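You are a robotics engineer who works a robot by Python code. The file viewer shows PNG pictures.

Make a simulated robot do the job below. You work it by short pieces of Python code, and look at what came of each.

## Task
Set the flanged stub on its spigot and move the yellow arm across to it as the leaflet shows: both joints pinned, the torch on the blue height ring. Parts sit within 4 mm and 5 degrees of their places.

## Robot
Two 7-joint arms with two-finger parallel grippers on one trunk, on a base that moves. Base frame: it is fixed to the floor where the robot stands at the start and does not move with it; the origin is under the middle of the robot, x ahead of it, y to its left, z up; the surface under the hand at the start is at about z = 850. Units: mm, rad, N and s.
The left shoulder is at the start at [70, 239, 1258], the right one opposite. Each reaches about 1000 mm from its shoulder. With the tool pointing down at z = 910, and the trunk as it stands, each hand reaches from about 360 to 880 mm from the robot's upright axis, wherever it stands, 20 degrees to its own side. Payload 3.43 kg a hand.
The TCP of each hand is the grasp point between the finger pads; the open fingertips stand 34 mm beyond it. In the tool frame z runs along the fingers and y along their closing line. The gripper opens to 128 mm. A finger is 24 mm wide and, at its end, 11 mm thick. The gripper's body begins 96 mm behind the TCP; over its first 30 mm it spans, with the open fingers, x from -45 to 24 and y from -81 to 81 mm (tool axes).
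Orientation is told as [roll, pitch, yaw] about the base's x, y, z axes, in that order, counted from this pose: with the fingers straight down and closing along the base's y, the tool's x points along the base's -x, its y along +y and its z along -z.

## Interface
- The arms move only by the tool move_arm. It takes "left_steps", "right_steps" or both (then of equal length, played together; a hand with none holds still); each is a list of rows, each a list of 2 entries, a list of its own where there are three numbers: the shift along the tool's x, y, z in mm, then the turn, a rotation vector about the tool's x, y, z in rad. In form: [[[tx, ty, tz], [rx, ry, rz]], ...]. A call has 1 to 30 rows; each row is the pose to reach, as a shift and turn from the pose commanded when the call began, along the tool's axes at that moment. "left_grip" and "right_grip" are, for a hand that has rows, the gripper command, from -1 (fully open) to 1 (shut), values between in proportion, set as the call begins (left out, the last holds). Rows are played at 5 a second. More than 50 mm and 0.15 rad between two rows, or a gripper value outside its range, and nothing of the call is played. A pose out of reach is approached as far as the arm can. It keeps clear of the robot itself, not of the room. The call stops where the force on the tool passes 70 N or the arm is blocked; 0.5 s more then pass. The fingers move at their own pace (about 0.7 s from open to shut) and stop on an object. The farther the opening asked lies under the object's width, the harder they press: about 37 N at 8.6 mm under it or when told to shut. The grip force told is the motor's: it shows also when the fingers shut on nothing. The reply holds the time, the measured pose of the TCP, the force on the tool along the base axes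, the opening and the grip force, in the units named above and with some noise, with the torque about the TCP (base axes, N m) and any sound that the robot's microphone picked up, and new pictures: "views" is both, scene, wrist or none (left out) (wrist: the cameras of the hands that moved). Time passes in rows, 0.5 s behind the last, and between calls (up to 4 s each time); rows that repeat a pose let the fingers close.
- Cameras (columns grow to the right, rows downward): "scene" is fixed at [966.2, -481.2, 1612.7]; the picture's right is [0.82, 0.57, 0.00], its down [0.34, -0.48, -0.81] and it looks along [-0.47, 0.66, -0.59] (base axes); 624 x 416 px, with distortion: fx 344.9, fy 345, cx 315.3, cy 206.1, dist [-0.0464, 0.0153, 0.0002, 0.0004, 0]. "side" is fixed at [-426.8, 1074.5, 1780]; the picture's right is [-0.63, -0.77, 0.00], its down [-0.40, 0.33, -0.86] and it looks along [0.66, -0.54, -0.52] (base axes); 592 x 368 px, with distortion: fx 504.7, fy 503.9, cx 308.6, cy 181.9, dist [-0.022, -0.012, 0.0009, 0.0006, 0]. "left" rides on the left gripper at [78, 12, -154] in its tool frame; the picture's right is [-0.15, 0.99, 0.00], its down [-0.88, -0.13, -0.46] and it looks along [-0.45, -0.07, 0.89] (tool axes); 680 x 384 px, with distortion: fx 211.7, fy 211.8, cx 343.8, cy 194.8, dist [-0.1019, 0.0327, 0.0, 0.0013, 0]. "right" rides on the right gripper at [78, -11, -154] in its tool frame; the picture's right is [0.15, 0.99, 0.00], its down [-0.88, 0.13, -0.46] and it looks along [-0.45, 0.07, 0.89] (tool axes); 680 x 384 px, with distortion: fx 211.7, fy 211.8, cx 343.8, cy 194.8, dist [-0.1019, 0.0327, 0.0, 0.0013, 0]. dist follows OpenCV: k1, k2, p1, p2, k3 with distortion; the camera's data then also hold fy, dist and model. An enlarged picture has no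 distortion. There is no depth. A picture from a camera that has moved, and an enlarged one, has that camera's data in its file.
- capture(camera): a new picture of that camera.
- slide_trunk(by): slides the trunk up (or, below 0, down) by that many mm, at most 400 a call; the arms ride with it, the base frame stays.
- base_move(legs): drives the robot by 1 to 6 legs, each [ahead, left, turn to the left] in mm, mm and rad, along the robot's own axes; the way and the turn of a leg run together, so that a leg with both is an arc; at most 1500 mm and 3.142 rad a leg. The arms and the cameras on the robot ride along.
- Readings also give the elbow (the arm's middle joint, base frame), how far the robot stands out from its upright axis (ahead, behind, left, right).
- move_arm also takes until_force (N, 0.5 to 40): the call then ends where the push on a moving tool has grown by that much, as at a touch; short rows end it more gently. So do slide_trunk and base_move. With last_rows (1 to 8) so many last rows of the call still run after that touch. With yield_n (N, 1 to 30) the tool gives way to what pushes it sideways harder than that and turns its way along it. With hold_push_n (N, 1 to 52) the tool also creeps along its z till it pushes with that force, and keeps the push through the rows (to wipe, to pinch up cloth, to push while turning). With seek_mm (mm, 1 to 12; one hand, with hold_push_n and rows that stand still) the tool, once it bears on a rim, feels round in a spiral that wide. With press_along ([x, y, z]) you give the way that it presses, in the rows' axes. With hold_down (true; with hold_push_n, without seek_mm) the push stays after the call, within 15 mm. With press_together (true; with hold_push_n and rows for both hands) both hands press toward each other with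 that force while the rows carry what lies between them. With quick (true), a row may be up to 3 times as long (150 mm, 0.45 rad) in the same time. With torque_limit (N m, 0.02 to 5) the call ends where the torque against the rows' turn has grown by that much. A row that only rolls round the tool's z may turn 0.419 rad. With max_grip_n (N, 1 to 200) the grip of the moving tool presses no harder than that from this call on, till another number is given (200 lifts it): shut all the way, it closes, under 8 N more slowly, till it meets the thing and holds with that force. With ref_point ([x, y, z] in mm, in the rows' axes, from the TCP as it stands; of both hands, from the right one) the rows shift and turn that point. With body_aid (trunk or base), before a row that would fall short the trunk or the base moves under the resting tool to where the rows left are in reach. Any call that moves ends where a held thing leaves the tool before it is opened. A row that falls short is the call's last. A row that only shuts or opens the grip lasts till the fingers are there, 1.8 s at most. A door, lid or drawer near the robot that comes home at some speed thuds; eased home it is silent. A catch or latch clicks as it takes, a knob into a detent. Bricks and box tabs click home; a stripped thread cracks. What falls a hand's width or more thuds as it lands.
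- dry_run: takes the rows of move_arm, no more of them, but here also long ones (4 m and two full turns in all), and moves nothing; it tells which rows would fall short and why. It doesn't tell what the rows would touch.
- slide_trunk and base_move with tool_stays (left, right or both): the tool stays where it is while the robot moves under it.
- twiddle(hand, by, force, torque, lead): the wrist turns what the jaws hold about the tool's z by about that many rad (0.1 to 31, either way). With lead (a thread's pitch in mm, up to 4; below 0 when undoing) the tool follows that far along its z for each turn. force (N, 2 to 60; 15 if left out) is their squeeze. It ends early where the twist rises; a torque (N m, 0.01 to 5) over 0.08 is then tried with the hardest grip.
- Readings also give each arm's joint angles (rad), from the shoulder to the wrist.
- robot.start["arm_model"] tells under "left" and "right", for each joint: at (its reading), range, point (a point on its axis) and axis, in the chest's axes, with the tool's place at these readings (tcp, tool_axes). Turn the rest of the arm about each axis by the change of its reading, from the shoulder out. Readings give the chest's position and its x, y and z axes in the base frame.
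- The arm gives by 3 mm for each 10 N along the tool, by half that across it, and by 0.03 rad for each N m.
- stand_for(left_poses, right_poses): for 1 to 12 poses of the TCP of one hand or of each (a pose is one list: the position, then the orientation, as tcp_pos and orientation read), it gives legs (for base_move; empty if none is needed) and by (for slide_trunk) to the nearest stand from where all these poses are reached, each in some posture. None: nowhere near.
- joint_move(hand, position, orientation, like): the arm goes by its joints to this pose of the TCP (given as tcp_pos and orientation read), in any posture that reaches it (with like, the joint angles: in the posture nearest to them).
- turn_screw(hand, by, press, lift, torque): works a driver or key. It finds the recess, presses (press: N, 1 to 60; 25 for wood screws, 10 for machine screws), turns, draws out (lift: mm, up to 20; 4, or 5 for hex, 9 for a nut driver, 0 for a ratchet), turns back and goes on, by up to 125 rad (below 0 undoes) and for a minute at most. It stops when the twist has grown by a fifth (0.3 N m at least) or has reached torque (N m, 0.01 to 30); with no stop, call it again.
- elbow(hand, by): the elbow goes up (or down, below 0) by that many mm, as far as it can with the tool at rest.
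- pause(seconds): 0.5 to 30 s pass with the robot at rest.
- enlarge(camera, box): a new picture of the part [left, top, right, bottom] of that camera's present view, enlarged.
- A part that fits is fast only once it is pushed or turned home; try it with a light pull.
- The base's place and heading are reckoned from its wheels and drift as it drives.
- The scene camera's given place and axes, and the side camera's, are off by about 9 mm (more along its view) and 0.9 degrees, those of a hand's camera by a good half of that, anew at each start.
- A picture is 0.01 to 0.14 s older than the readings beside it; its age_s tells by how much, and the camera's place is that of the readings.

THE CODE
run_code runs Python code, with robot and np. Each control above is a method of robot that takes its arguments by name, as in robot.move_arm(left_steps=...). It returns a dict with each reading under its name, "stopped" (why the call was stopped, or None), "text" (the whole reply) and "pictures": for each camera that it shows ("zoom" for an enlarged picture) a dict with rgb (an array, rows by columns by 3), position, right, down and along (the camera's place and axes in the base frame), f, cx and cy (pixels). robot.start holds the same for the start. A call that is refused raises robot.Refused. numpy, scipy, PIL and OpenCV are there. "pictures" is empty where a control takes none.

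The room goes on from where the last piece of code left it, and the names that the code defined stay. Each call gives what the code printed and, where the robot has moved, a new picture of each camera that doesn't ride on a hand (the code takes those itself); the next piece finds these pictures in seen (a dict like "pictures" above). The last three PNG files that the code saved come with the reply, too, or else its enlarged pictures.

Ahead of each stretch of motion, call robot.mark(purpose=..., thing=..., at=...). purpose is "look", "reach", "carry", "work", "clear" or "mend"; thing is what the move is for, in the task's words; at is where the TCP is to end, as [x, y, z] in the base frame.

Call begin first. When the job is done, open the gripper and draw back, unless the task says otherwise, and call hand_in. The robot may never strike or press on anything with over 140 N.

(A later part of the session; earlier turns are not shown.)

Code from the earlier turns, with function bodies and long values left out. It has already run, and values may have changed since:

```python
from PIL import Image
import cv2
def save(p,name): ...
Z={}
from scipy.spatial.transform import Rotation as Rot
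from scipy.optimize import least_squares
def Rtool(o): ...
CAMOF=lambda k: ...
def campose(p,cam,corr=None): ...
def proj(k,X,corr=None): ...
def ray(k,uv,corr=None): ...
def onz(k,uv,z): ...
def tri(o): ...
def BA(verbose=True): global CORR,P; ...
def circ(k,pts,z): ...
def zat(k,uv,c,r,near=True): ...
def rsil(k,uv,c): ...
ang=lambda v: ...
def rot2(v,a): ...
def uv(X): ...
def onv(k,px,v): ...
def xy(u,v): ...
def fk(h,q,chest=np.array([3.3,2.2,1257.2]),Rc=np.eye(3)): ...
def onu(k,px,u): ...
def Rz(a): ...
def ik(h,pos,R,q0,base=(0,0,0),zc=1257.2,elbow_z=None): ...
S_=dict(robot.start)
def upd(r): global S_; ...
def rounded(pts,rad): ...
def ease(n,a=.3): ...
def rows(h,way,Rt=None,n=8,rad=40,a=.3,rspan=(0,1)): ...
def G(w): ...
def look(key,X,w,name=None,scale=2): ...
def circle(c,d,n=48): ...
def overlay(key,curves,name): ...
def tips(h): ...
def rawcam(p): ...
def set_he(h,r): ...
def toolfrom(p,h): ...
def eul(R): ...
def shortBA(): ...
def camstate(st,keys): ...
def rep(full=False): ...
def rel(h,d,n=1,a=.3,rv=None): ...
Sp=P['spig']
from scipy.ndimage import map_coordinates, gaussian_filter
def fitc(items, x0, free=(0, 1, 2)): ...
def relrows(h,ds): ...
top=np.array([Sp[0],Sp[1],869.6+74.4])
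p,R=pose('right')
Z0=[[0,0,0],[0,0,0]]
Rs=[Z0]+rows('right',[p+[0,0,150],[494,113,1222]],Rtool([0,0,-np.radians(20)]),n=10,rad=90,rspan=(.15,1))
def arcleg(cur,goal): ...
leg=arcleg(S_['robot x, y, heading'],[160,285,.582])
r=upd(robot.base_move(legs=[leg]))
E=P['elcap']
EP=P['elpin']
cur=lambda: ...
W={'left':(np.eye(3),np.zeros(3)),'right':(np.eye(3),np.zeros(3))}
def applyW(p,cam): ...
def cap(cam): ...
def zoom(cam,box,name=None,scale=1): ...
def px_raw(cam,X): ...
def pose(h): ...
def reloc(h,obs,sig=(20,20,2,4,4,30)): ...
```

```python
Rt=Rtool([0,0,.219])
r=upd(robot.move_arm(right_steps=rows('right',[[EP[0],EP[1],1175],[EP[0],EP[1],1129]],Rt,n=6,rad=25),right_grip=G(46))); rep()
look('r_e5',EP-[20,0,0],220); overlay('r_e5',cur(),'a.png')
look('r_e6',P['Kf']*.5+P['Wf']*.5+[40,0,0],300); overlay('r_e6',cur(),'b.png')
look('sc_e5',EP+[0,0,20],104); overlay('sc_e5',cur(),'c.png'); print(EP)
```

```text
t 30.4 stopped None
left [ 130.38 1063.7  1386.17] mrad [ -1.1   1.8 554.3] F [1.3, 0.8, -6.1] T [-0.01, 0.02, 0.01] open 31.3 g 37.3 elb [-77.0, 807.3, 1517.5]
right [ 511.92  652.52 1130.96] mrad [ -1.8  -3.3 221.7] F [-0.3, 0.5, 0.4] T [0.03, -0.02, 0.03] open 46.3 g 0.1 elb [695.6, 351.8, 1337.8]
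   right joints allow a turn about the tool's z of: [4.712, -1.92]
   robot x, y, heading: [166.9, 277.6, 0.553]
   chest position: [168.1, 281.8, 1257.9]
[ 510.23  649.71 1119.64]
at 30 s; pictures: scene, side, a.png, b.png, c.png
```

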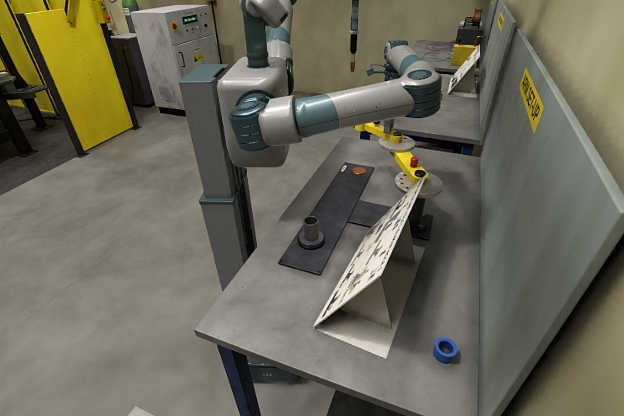

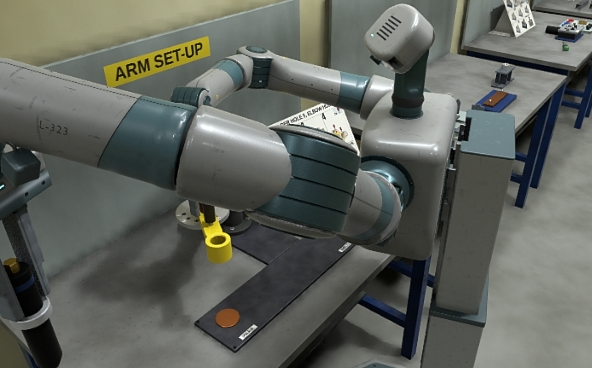

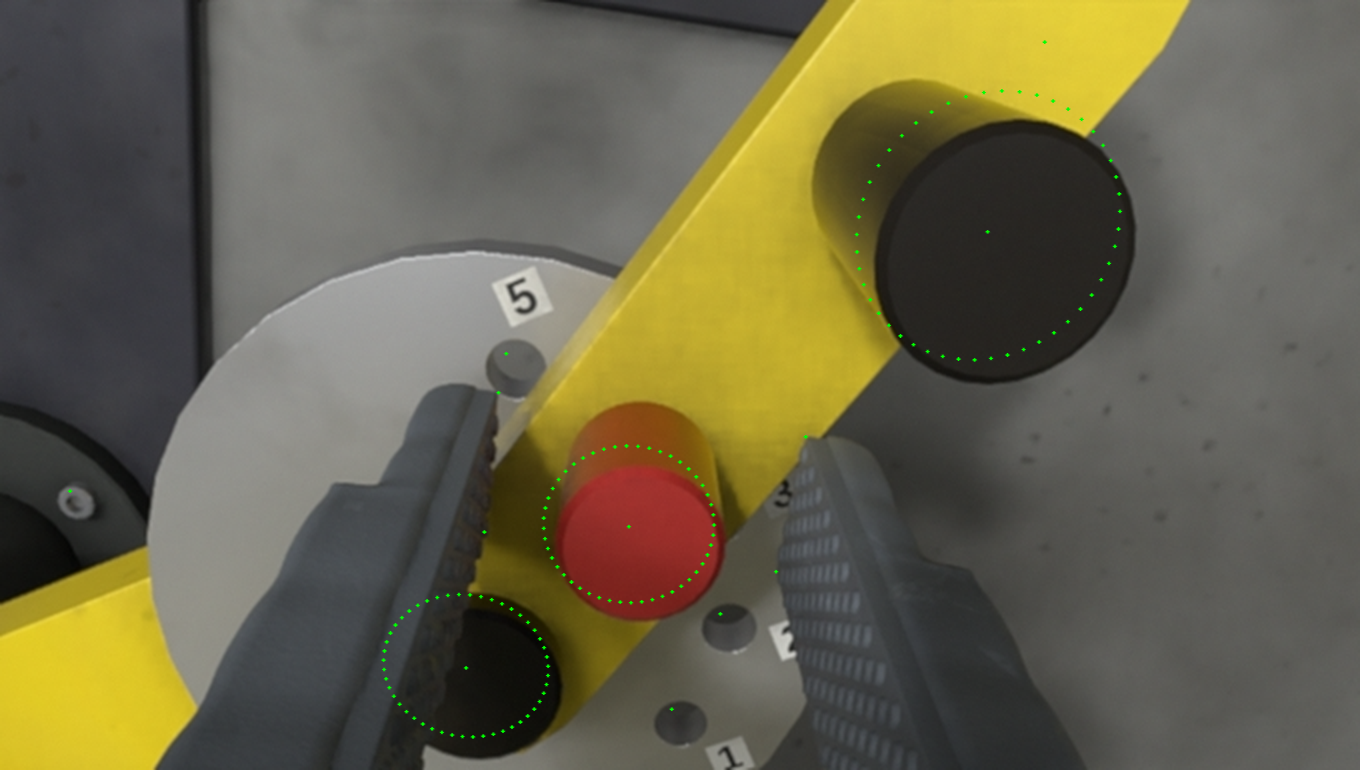

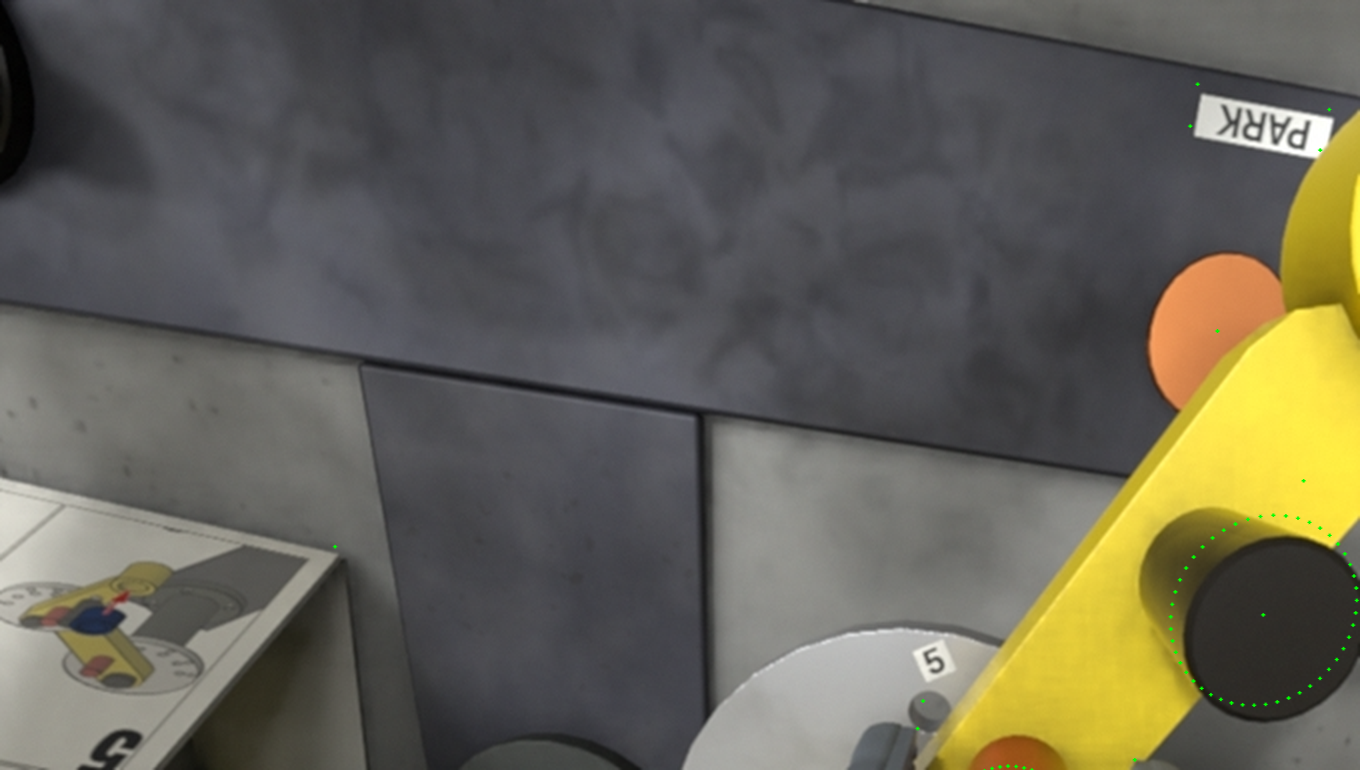

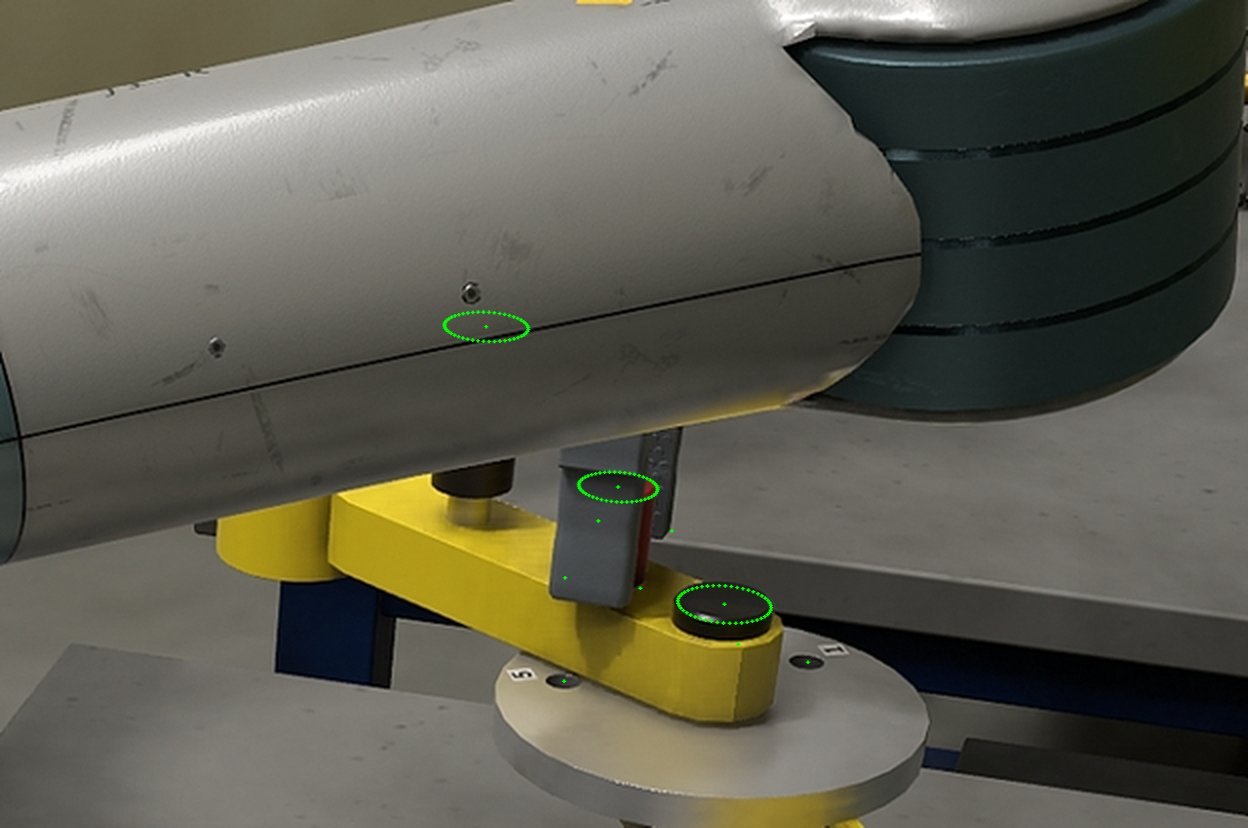

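```python
reloc('right',[('r_e5',n,px) for n,px in dict(elpin=(640,543),handle=(1005,254),e5=(516,368),e1=(680,723),e2=(729,628),b1=(76,502)).items()]+[('r_e6',n,px) for n,px in dict(Kn=(1201,94),Kf=(1193,136),Pn=(1334,118),lfBL=(339,556)).items()],sig=(4,4,4,8,8,8))
print(EP,E)
print('hole dia',circ('r_e5',[(486,368),(546,368),(516,339),(516,397)],P['e5'][2]))
a0=ang(P['handle'][:2]-E[:2]); print(a0,ang(P['hex'][:2]-E[:2]),[ (np.linalg.norm(P[n][:2]-E[:2]),ang(P[n][:2]-E[:2])) for n in('e5','elpin','e2','e1')])
for k,d in (('r_e4',dict(e5=(517.5,237),e1=(706.5,694.5),e2=(768,569))),):
    X={n:onz(k,px,P['e5'][2]) for n,px in d.items()}; print(X, np.linalg.norm(X['e5']-X['e1'])/np.sqrt(3), ang(X['e1']-X['e5']))
```

```text
corr [-1.26 -2.28 -1.46 -1.51  3.47 -1.49] res [ 0.7  1.1 -0.5 -0.6 -0.5  0.5  0.5 -0.1  0.4 -0.3 -0.6 -0.2  0.1 -0.2  0.8 -0.6 -1.3  0.7  0.5 -0.9]
right true [ 510.66  650.24 1129.5 ] [ -2.49   0.4  220.17]
[ 510.23  649.71 1119.64] [ 554.33  636.68 1096.23]
hole dia (array([509.71, 625.86]), np.float64(10.57), np.float64(0.03))
163.57916437423498 163.33294976186468 [(np.float64(45.86012416623641), np.float64(193.74622365194162)), (np.float64(45.98364060853738), np.float64(163.54368816068163)), (np.float64(45.93109279061034), np.float64(102.99401499797791)), (np.float64(46.053071508048696), np.float64(72.95564687672267))]
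{'e5': array([ 509.74,  625.86, 1063.72]), 'e1': array([ 567.78,  680.57, 1063.72]), 'e2': array([ 544.06,  681.32, 1063.72])} 46.05516166527395 43.30783848756636
at 30 s; pictures: none, as the robot has not moved
```

```python
r=upd(robot.move_arm(right_steps=[Z0],right_grip=1)); rep()
assert 19<r['right_opening']<26
robot.mark(purpose='work',thing='elbow pin',at=[510.2,649.7,1146.5])
r=upd(robot.move_arm(right_steps=rel('right',[-.3,-.4,18],n=5),until_force=25)); rep()
up=pose('right')[0][2]-1129.5
cur=lambda:[circle(EP+[0,0,up],24),circle(P['handle'],26),circle(E,28),tips('right')]+[P[n] for n in P if n not in('hex','tip','stub','elpin')]
look('r_e7',EP-[20,0,0],220); overlay('r_e7',cur(),'a.png')
look('sc_e7',EP,104,'b.png')
W['left']=W['right']
look('l_e7',EP-[0,0,20],113,'c.png')
```

```text
t 31.0 stopped None
left [ 130.41 1063.51 1386.29] mrad [ -1.1   1.6 554.3] F [0.6, -0.3, -5.7] T [0.03, -0.04, 0.01] open 31.3 g 37.4 elb [-77.0, 807.3, 1517.5]
right [ 510.12  650.35 1128.68] mrad [ -5.7   5.3 219.7] F [-1.5, -0.3, -1.3] T [-0.03, 0.01, 0.0] open 22.5 g 36.6 elb [695.9, 352.4, 1334.1]
   left_mean force: [0.16, -0.06, -5.23]
   right_mean force: [-0.12, 0.07, 0.14]
   right joints allow a turn about the tool's z of: [4.712, -1.92]
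   robot x, y, heading: [166.9, 277.6, 0.553]
   chest position: [168.0, 281.6, 1257.9]
t 32.4 stopped None
left [ 130.68 1063.61 1386.27] mrad [ -1.    1.8 554.3] F [-0.5, 0.1, -5.7] T [-0.01, 0.01, -0.03] open 31.3 g 37.4 elb [-77.0, 807.3, 1517.5]
right [ 509.4   649.36 1145.41] mrad [ -5.    2.6 218.7] F [1.9, 0.1, -1.0] T [-0.03, -0.08, -0.01] open 22.5 g 36.8 elb [694.0, 349.3, 1349.0]
   right joints allow a turn about the tool's z of: [4.712, -1.92]
   robot x, y, heading: [166.9, 277.6, 0.553]
   chest position: [168.4, 281.7, 1257.9]
at 32 s; pictures: scene, side, a.png, b.png, c.png
```

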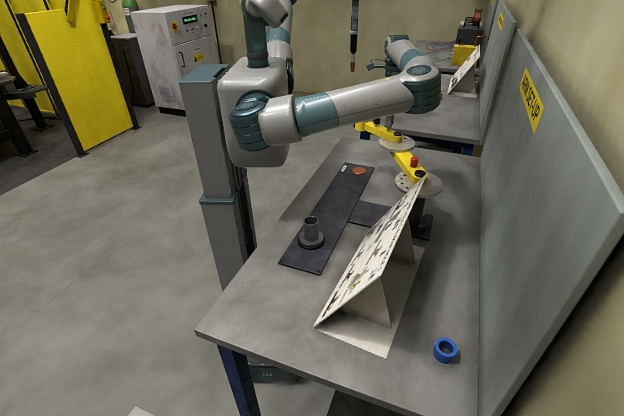

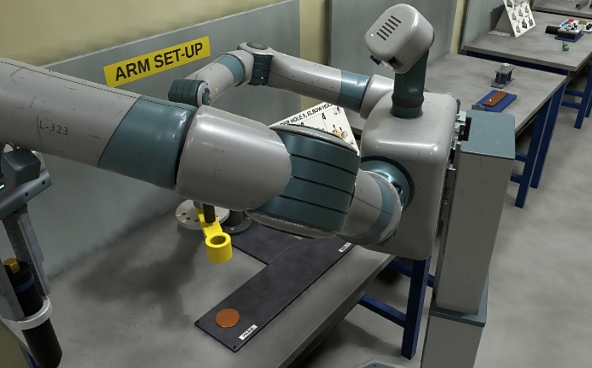

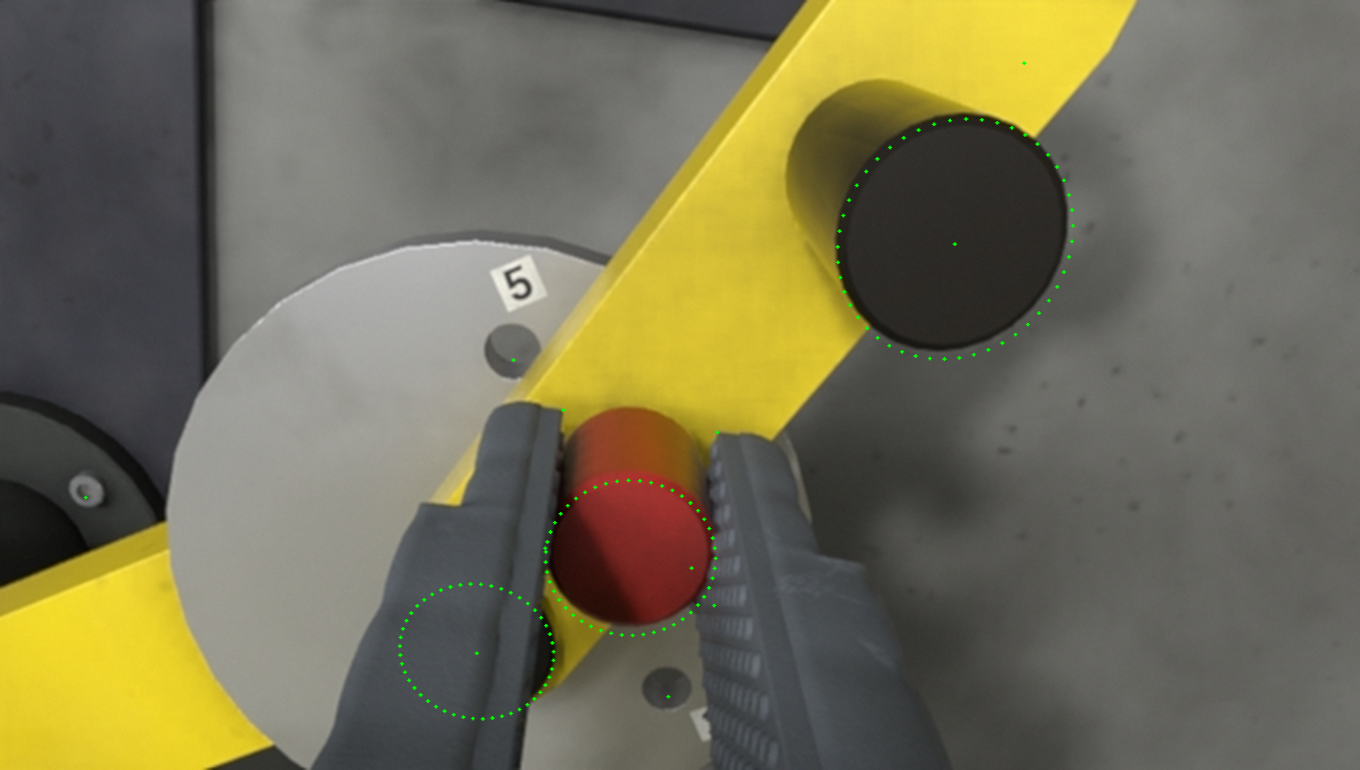

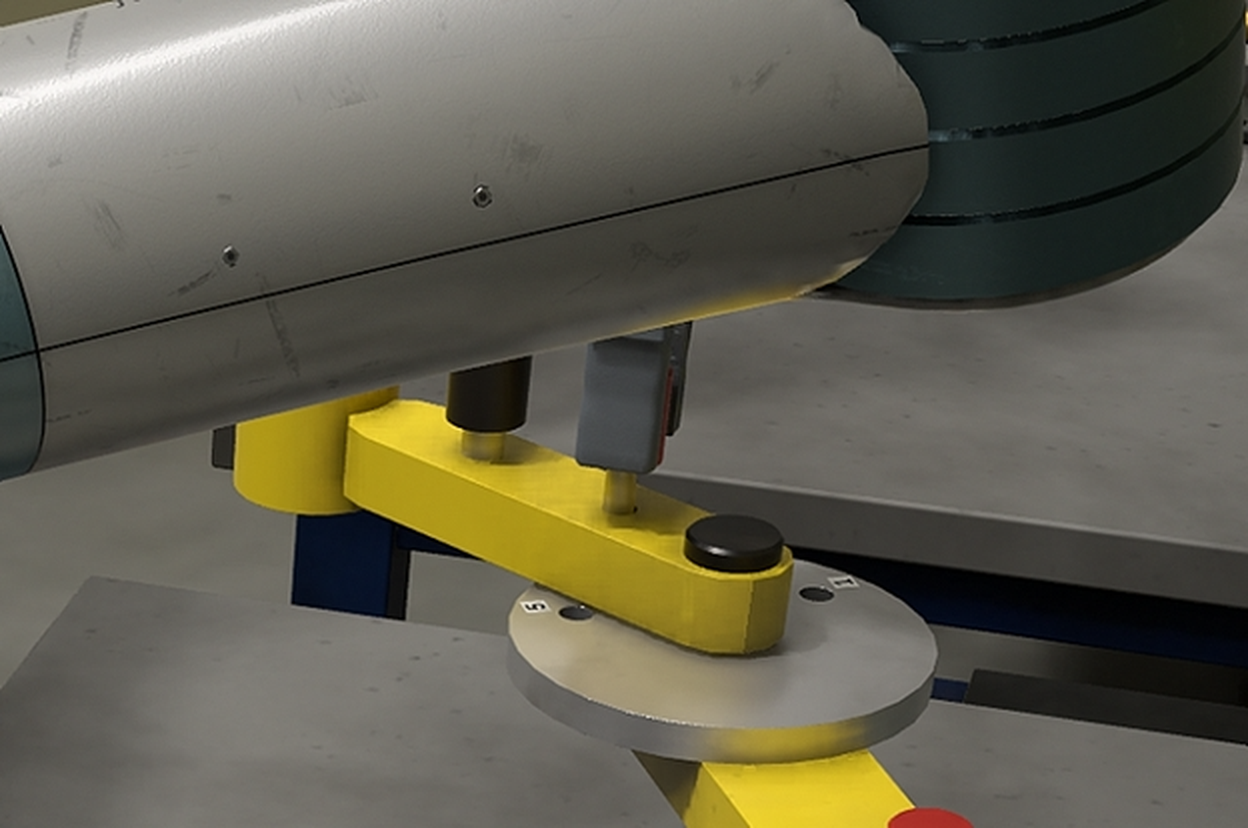

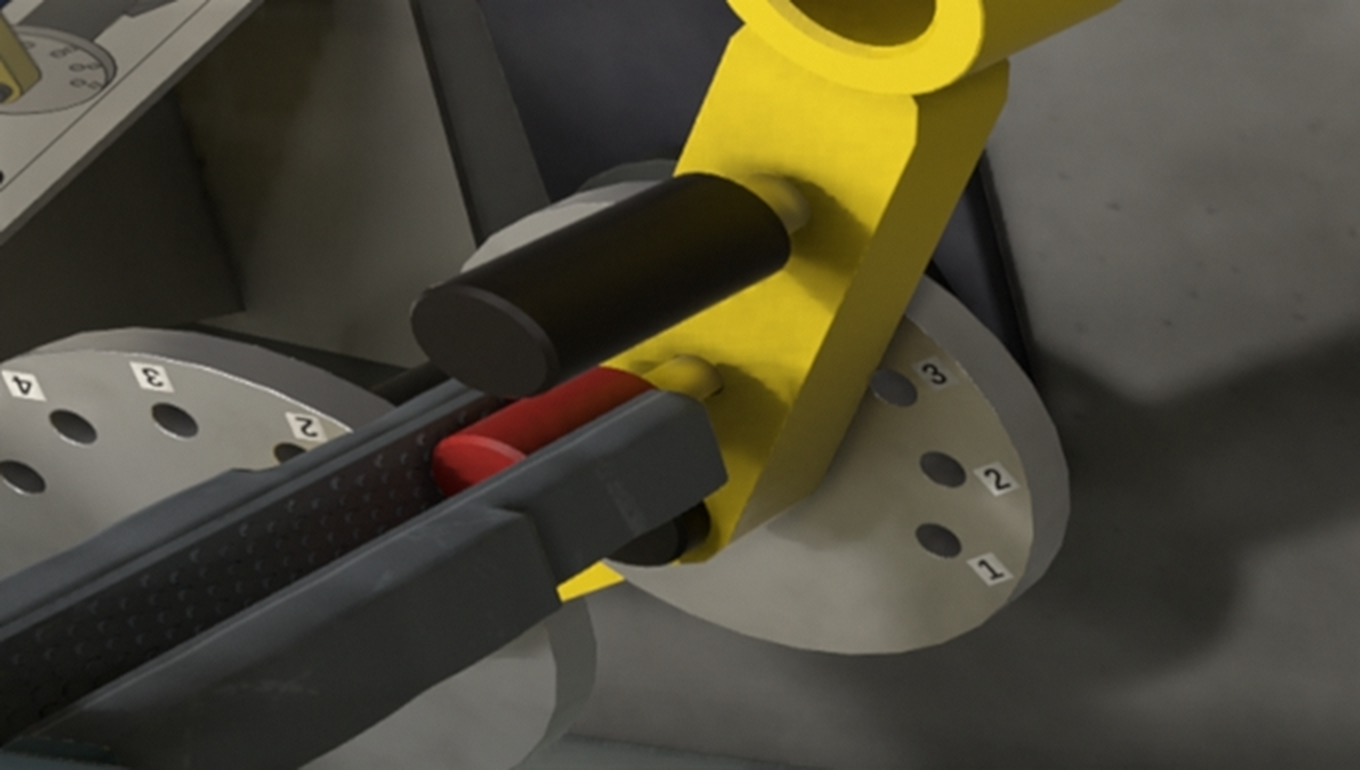

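```python
def pol(r,a): a=np.radians(a); return np.array([r*np.cos(a),r*np.sin(a),0.])
A0,A1=163.4,73.2
robot.mark(purpose='work',thing='yellow arm (elbow to hole 1)',at=[567.7,680.7,1146])
ds=[pol(46,A0+(A1-A0)*s)-pol(46,A0)+np.array([.4,0,0])*min(1,4*s) for s in ease(18,.2)]
Rs=relrows('right',ds); print(robot.dry_run(right_steps=Rs)['text'])
r=upd(robot.move_arm(right_steps=Rs,until_force=18)); rep()
def fore(E,a,up=0):
    e=np.array([E[0],E[1],0.])
    return [circle(e+pol(46,a)+[0,0,EP[2]+up],24),circle(e+pol(105,a)+[0,0,P['handle'][2]],26),circle(e+pol(180,a)+[0,0,1100.8],54),circle(e+pol(180,a)+[0,0,1098.8],33),circle(e+[0,0,1096.2],29)]+[circle(e+pol(46,a+30*i)+[0,0,1063.7],10.6,16) for i in(1,2,3,4)]
FIX=['s_wn','s_wf','s_pn','s_pf','Wf','Wn','Dn','Df','Pf','Pn','Kn','Kf','pad','shcap','h2','h3','h4','h5','b1','b2','lfTL','lfBL','lfBR']
cur=lambda:fore(E,73.3,up)+[tips('right')]+[P[n] for n in FIX]
look('r_e8',E+pol(90,73),320); overlay('r_e8',cur(),'a.png')
look('sc_e8',E+pol(46,73),104); overlay('sc_e8',cur(),'b.png')
look('l_e8',E+pol(70,73),150,'c.png')
```

```text
every row is in reach
t 36.5 stopped None
left [ 116.79 1068.68 1386.94] mrad [ -0.5   4.  570.9] F [0.4, 0.1, -6.0] T [-0.01, 0.01, 0.02] open 31.3 g 37.2 elb [-73.4, 809.7, 1520.0]
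right [ 563.93  682.79 1147.15] mrad [ 17.1  10.2 221.7] F [-5.0, 9.0, -0.7] T [0.48, 0.25, -0.01] open 22.5 g 37.3 elb [698.6, 351.7, 1341.3]
   right joints allow a turn about the tool's z of: [4.887, -1.571]
   robot x, y, heading: [166.9, 277.6, 0.553]
   chest position: [166.4, 285.2, 1257.3]
at 37 s; pictures: scene, side, a.png, b.png, c.png
```

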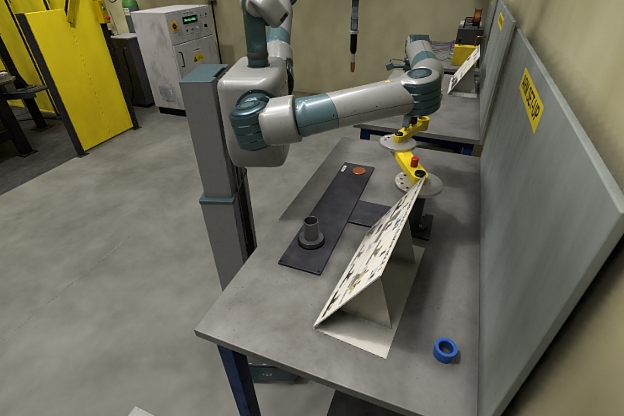

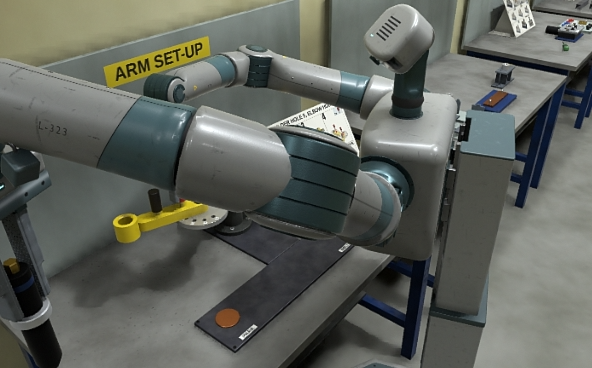

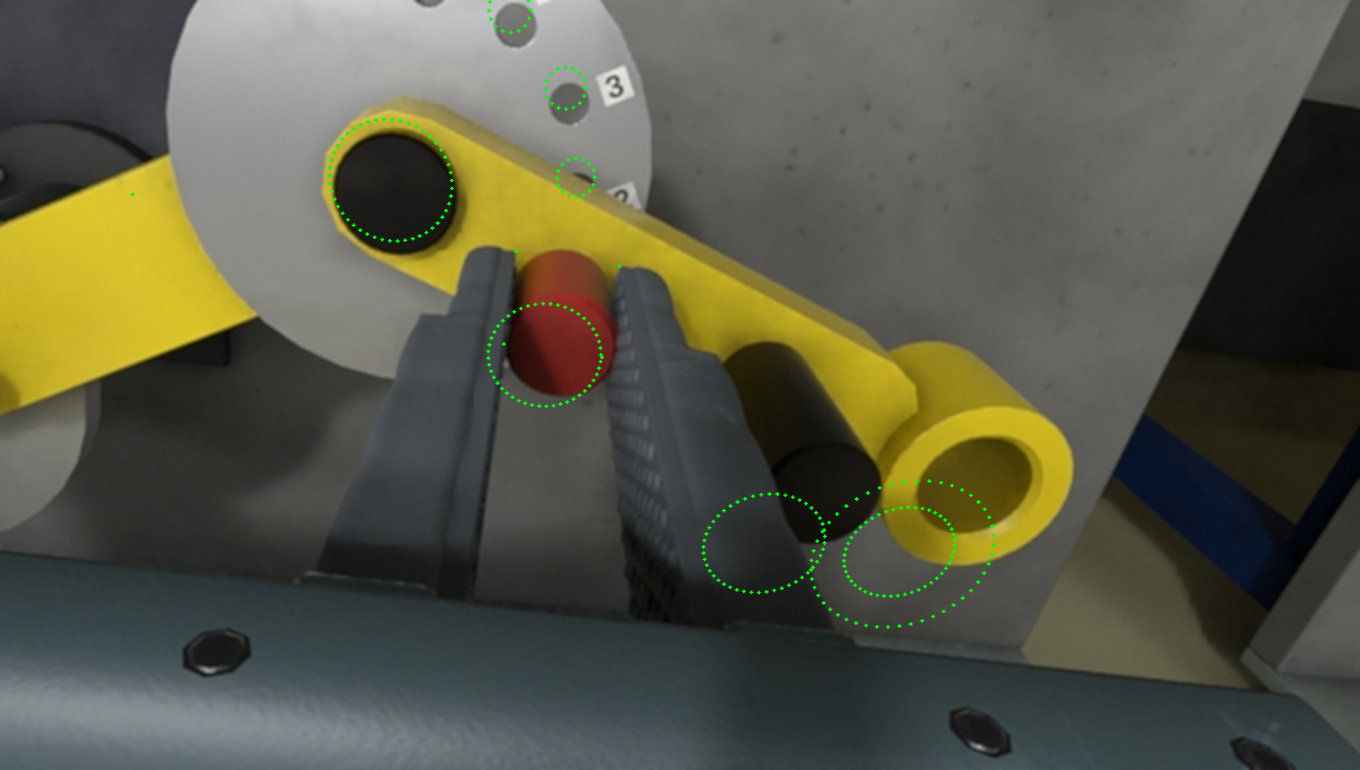

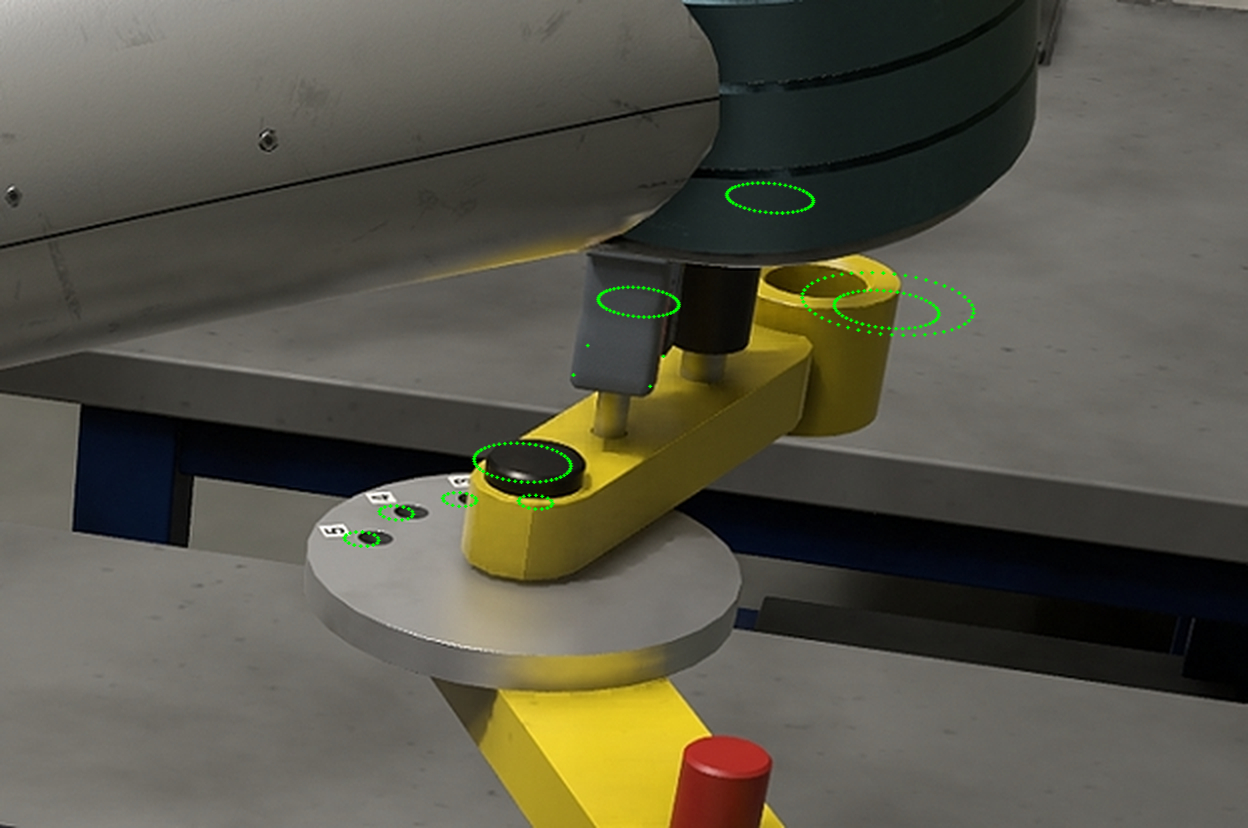

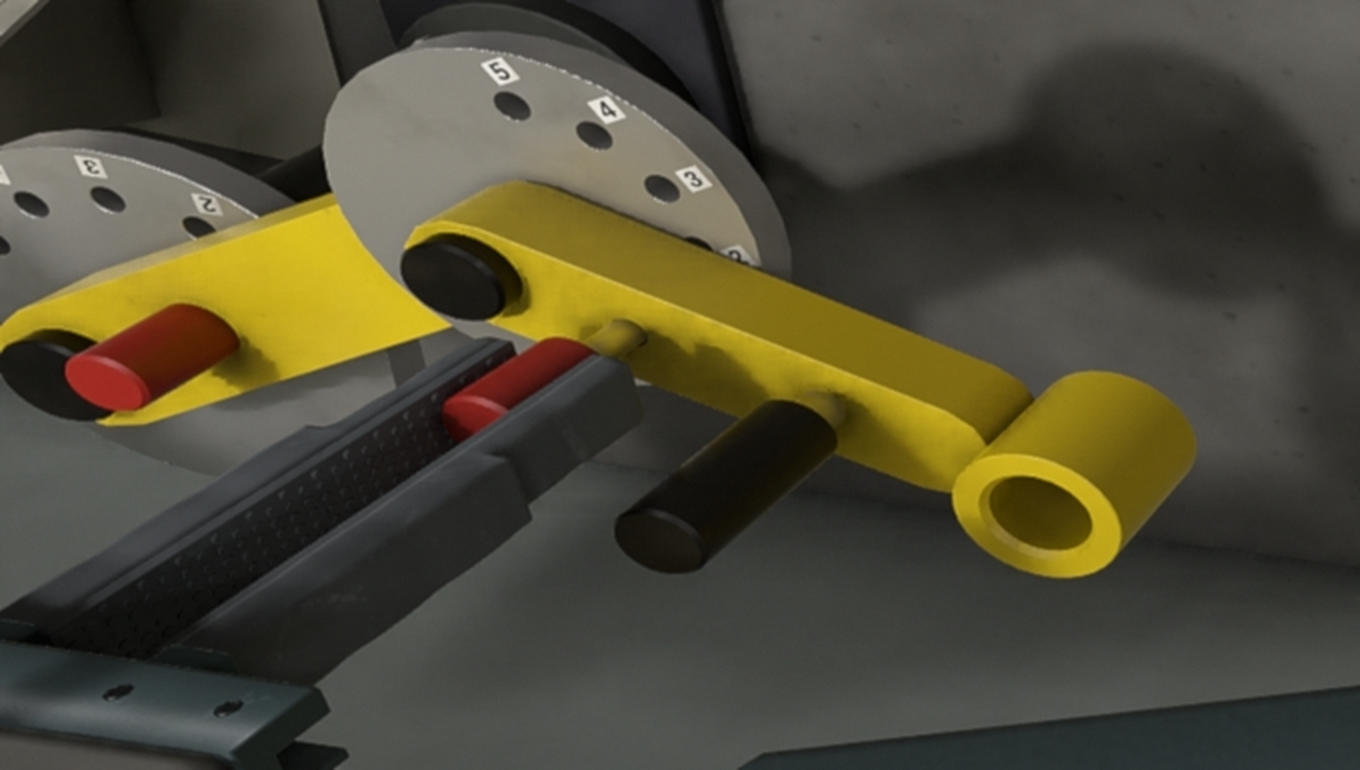

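```python
SH=np.array([*P['shcap'][:2],0.])
print([ (n,round(ang(P[n][:2]-SH[:2]),2),round(np.linalg.norm(P[n][:2]-SH[:2]),2)) for n in('shpin','elcap','h2','h3','h4','h5')])
def model(t1,t2):
    e=SH+pol(220.2,t1); z=lambda h:np.array([0,0,h])
    m=dict(cap=(e+z(1096.2),28),handle=(e+pol(105,t2)+z(P['handle'][2]),24),hold=(e+pol(180,t2)+z(1100.5),53.6),bore=(e+pol(180,t2)+z(1098.8),33),disc=(e+z(1063.5),131.3))
    for i in range(5): m['e%d'%(i+1)]=(e+pol(46,t1-60+30*i)+z(1063.7),10.6)
    return m
def edges(key,C,w,thr=4):
    p=Z[key]
    if '_g' not in p: p['_g']=[gaussian_filter(np.asarray(p['rgb'],float)[...,i],.8) for i in range(3)]
    q=proj(key,C); t=np.roll(q,-1,0)-np.roll(q,1,0); n=np.c_[t[:,1],-t[:,0]]; n/=np.linalg.norm(n,axis=1)[:,None]
    s=np.arange(-w,w+.01,.5); pts=(q[:,None]+s[None,:,None]*n[:,None])/2-.5
    v=np.stack([map_coordinates(g,[pts[...,1],pts[...,0]],order=3,mode='nearest') for g in p['_g']],-1)
    gm=np.linalg.norm(np.gradient(v,.5,axis=1),axis=2); j=gm.argmax(1); H,Wd=p['rgb'].shape[:2]
    ok=(gm.max(1)>thr)&(j>0)&(j<len(s)-1)&(q[:,0]>w)&(q[:,1]>w)&(q[:,0]<2*Wd-w)&(q[:,1]<2*H-w)
    return ok,q+s[j][:,None]*n,n
def findc(key,c,d,ws=(12,7,4),n=60):
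    # centre of a level circle at its known height, from its edges
    x=np.array([c[0],c[1],d],float); d0=d
    for w in ws:
        ok,e,nn=edges(key,circle([x[0],x[1],c[2]],x[2],n),w)
        if ok.sum()<8: return None
        s=least_squares(lambda x:np.r_[((proj(key,circle([x[0],x[1],c[2]],x[2],n))-e)*nn).sum(1)[ok],(x[2]-d0)/.3],x,loss='cauchy',f_scale=1.); x=s.x
    return np.array([x[0],x[1],c[2]]),round(x[2],1),int((np.abs(s.fun[:-1])<1.5).sum())
def fitarm(obs,x0):
    s=least_squares(lambda x:np.concatenate([proj(k,model(*x)[n][0])-px for k,n,px in obs]),x0); return s.x,s.fun.round(1)
x,f=fitarm([('sc_e8','cap',(535,461)),('sc_e8','e5',(374,538)),('sc_e8','e4',(411,512)),('sc_e8','bore',(816,284))],[132.3,82]); print(x,f)
m=model(*x)
# same from the hand camera, relative only
X={n:onz('r_e8',px,m[n][0][2]) for n,px in dict(cap=(396,194),e4=(515,25),e3=(569,104),bore=(974,485)).items()}
print('hand cam: forearm',ang(X['bore']-X['cap']),'e4',ang(X['e4']-X['cap']),'e3',ang(X['e3']-X['cap']),X['cap'])
look('sd_e8',m['hold'][0]*.6+m['cap'][0]*.4,140)
cur=lambda:[circle(c,d,48 if d>20 else 14) for c,d in m.values()]+[tips('right')]+[P[n] for n in FIX]
overlay('sd_e8',cur(),'a.png'); overlay('sc_e8',cur(),'b.png')
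for k in('sd_e8','sc_e8'):
    for n in('hold','cap','e5','e4','e3','disc'):
        o=findc(k,*m[n]); print(k,n,None if o is None else (o[0]-m[n][0],o[1:]))
```

```text
[('shpin', np.float64(133.37), np.float64(54.92)), ('elcap', np.float64(133.33), np.float64(220.27)), ('h2', np.float64(163.41), np.float64(55.02)), ('h3', np.float64(193.29), np.float64(54.88)), ('h4', np.float64(223.48), np.float64(54.97)), ('h5', np.float64(253.39), np.float64(55.09))]
[132.29  83.09] [ 0.1  0.7  0.6 -0.8 -0.8 -0.7  0.1 -0.2]
hand cam: forearm 83.33838224477626 e4 162.48478778293244 e3 132.03691923829643 [ 556.66  638.58 1096.2 ]
sd_e8 hold (array([-1.06,  0.58,  0.  ]), (np.float64(53.9), 57))
sd_e8 cap None
sd_e8 e5 (array([-0.35,  0.49,  0.  ]), (np.float64(10.6), 60))
sd_e8 e4 (array([-0.31,  0.54,  0.  ]), (np.float64(10.5), 60))
sd_e8 e3 (array([-0.25,  0.49,  0.  ]), (np.float64(10.5), 60))
sd_e8 disc (array([-0.53,  0.33,  0.  ]), (np.float64(131.3), 21))
sc_e8 hold (array([-0.76,  0.9 ,  0.  ]), (np.float64(53.9), 37))
sc_e8 cap (array([-0.23,  0.96,  0.  ]), (np.float64(30.4), 40))
sc_e8 e5 (array([ 0.54, -0.56,  0.  ]), (np.float64(10.5), 60))
sc_e8 e4 (array([ 0.56, -0.41,  0.  ]), (np.float64(10.5), 60))
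sc_e8 e3 (array([1.53, 0.1 , 0.  ]), (np.float64(12.4), 29))
sc_e8 disc (array([ 0.34, -0.01,  0.  ]), (np.float64(131.7), 53))
at 37 s; pictures: a.png, b.png
```

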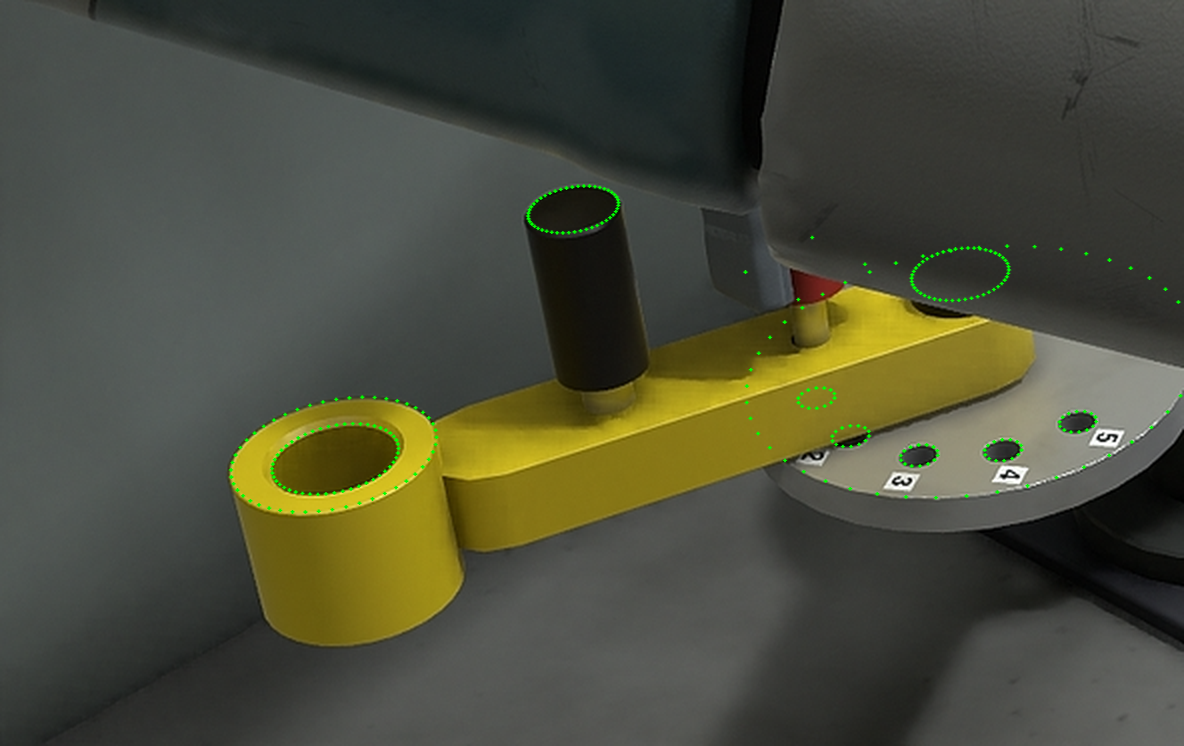

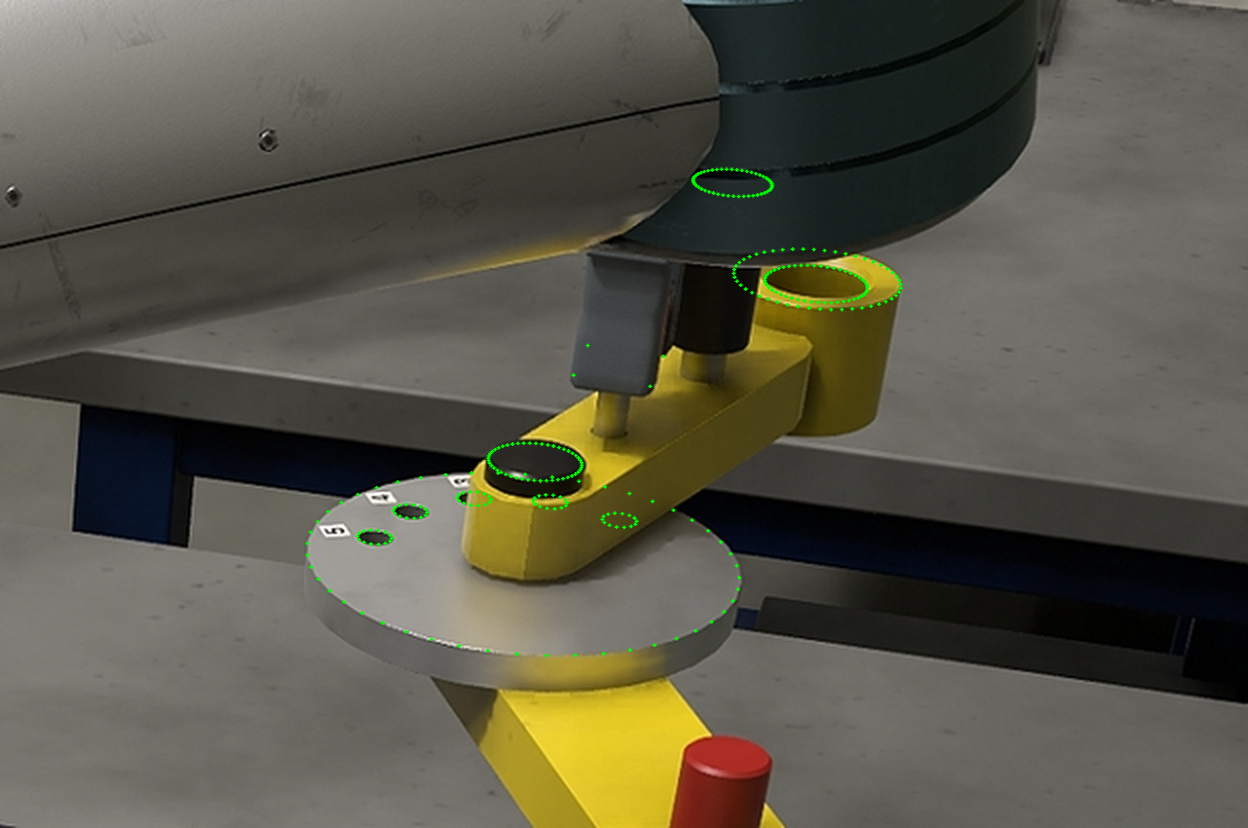

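```python
A0,A1=83.3,72.3
ds=[pol(46+1.8*s,A0+(A1-A0)*s)-pol(46,A0)+np.array([0,0,-2*s]) for s in ease(5,.3)]
r=upd(robot.move_arm(right_steps=relrows('right',ds),until_force=15)); rep()
def measure(x0,keys,names=('hold','e5','e4','e3')):
    x=np.array(x0,float)
    for it in range(2):
        m=model(*x); obs=[]
        for k in keys:
            for n in names:
                o=findc(k,*m[n],ws=(20,12,7,4) if (n=='hold' and it==0) else (10,6,4))
                if o is not None and o[2]>=35: obs.append((k,n,proj(k,o[0])))
        x,f=fitarm(obs,x)
    print('angles',x,'rel',round(x[1]-x[0],2),[(k,n) for k,n,_ in obs],f); return x
m=model(132.3,72.5)
look('sd_e9',m['hold'][0]*.5+m['cap'][0]*.5,140); look('sc_e9',m['hold'][0]*.3+m['cap'][0]*.7,104); look('r_e9',m['cap'][0]+pol(30,73),360)
x=measure([132.3,72.8],['sd_e9','sc_e9']); m=model(*x)
overlay('sd_e9',cur(),'a.png'); overlay('sc_e9',cur(),'b.png'); overlay('r_e9',cur(),'c.png')
```

```text
t 38.0 stopped None
left [ 116.65 1068.2  1387.07] mrad [ -0.5   3.7 570.8] F [-0.1, -1.2, -5.4] T [0.02, 0.02, 0.02] open 31.3 g 37.1 elb [-73.4, 809.7, 1520.0]
right [ 573.69  681.6  1144.25] mrad [ 10.5  11.3 221.5] F [-4.1, 4.9, 1.7] T [0.23, 0.21, -0.01] open 22.5 g 37.1 elb [696.5, 347.7, 1337.2]
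   right joints allow a turn about the tool's z of: [4.887, -1.571]
   robot x, y, heading: [166.9, 277.5, 0.553]
   chest position: [167.6, 283.2, 1257.5]
angles [132.11  71.23] rel -60.88 [('sd_e9', 'hold'), ('sd_e9', 'e5'), ('sd_e9', 'e4'), ('sd_e9', 'e3'), ('sc_e9', 'hold'), ('sc_e9', 'e5'), ('sc_e9', 'e4')] [ 0.3 -0.8 -0.2 -1.2 -0.2 -1.2  0.  -1.1 -1.   1.   0.3 -0.6  0.2 -0.6]
at 38 s; pictures: scene, side, a.png, b.png, c.png
```

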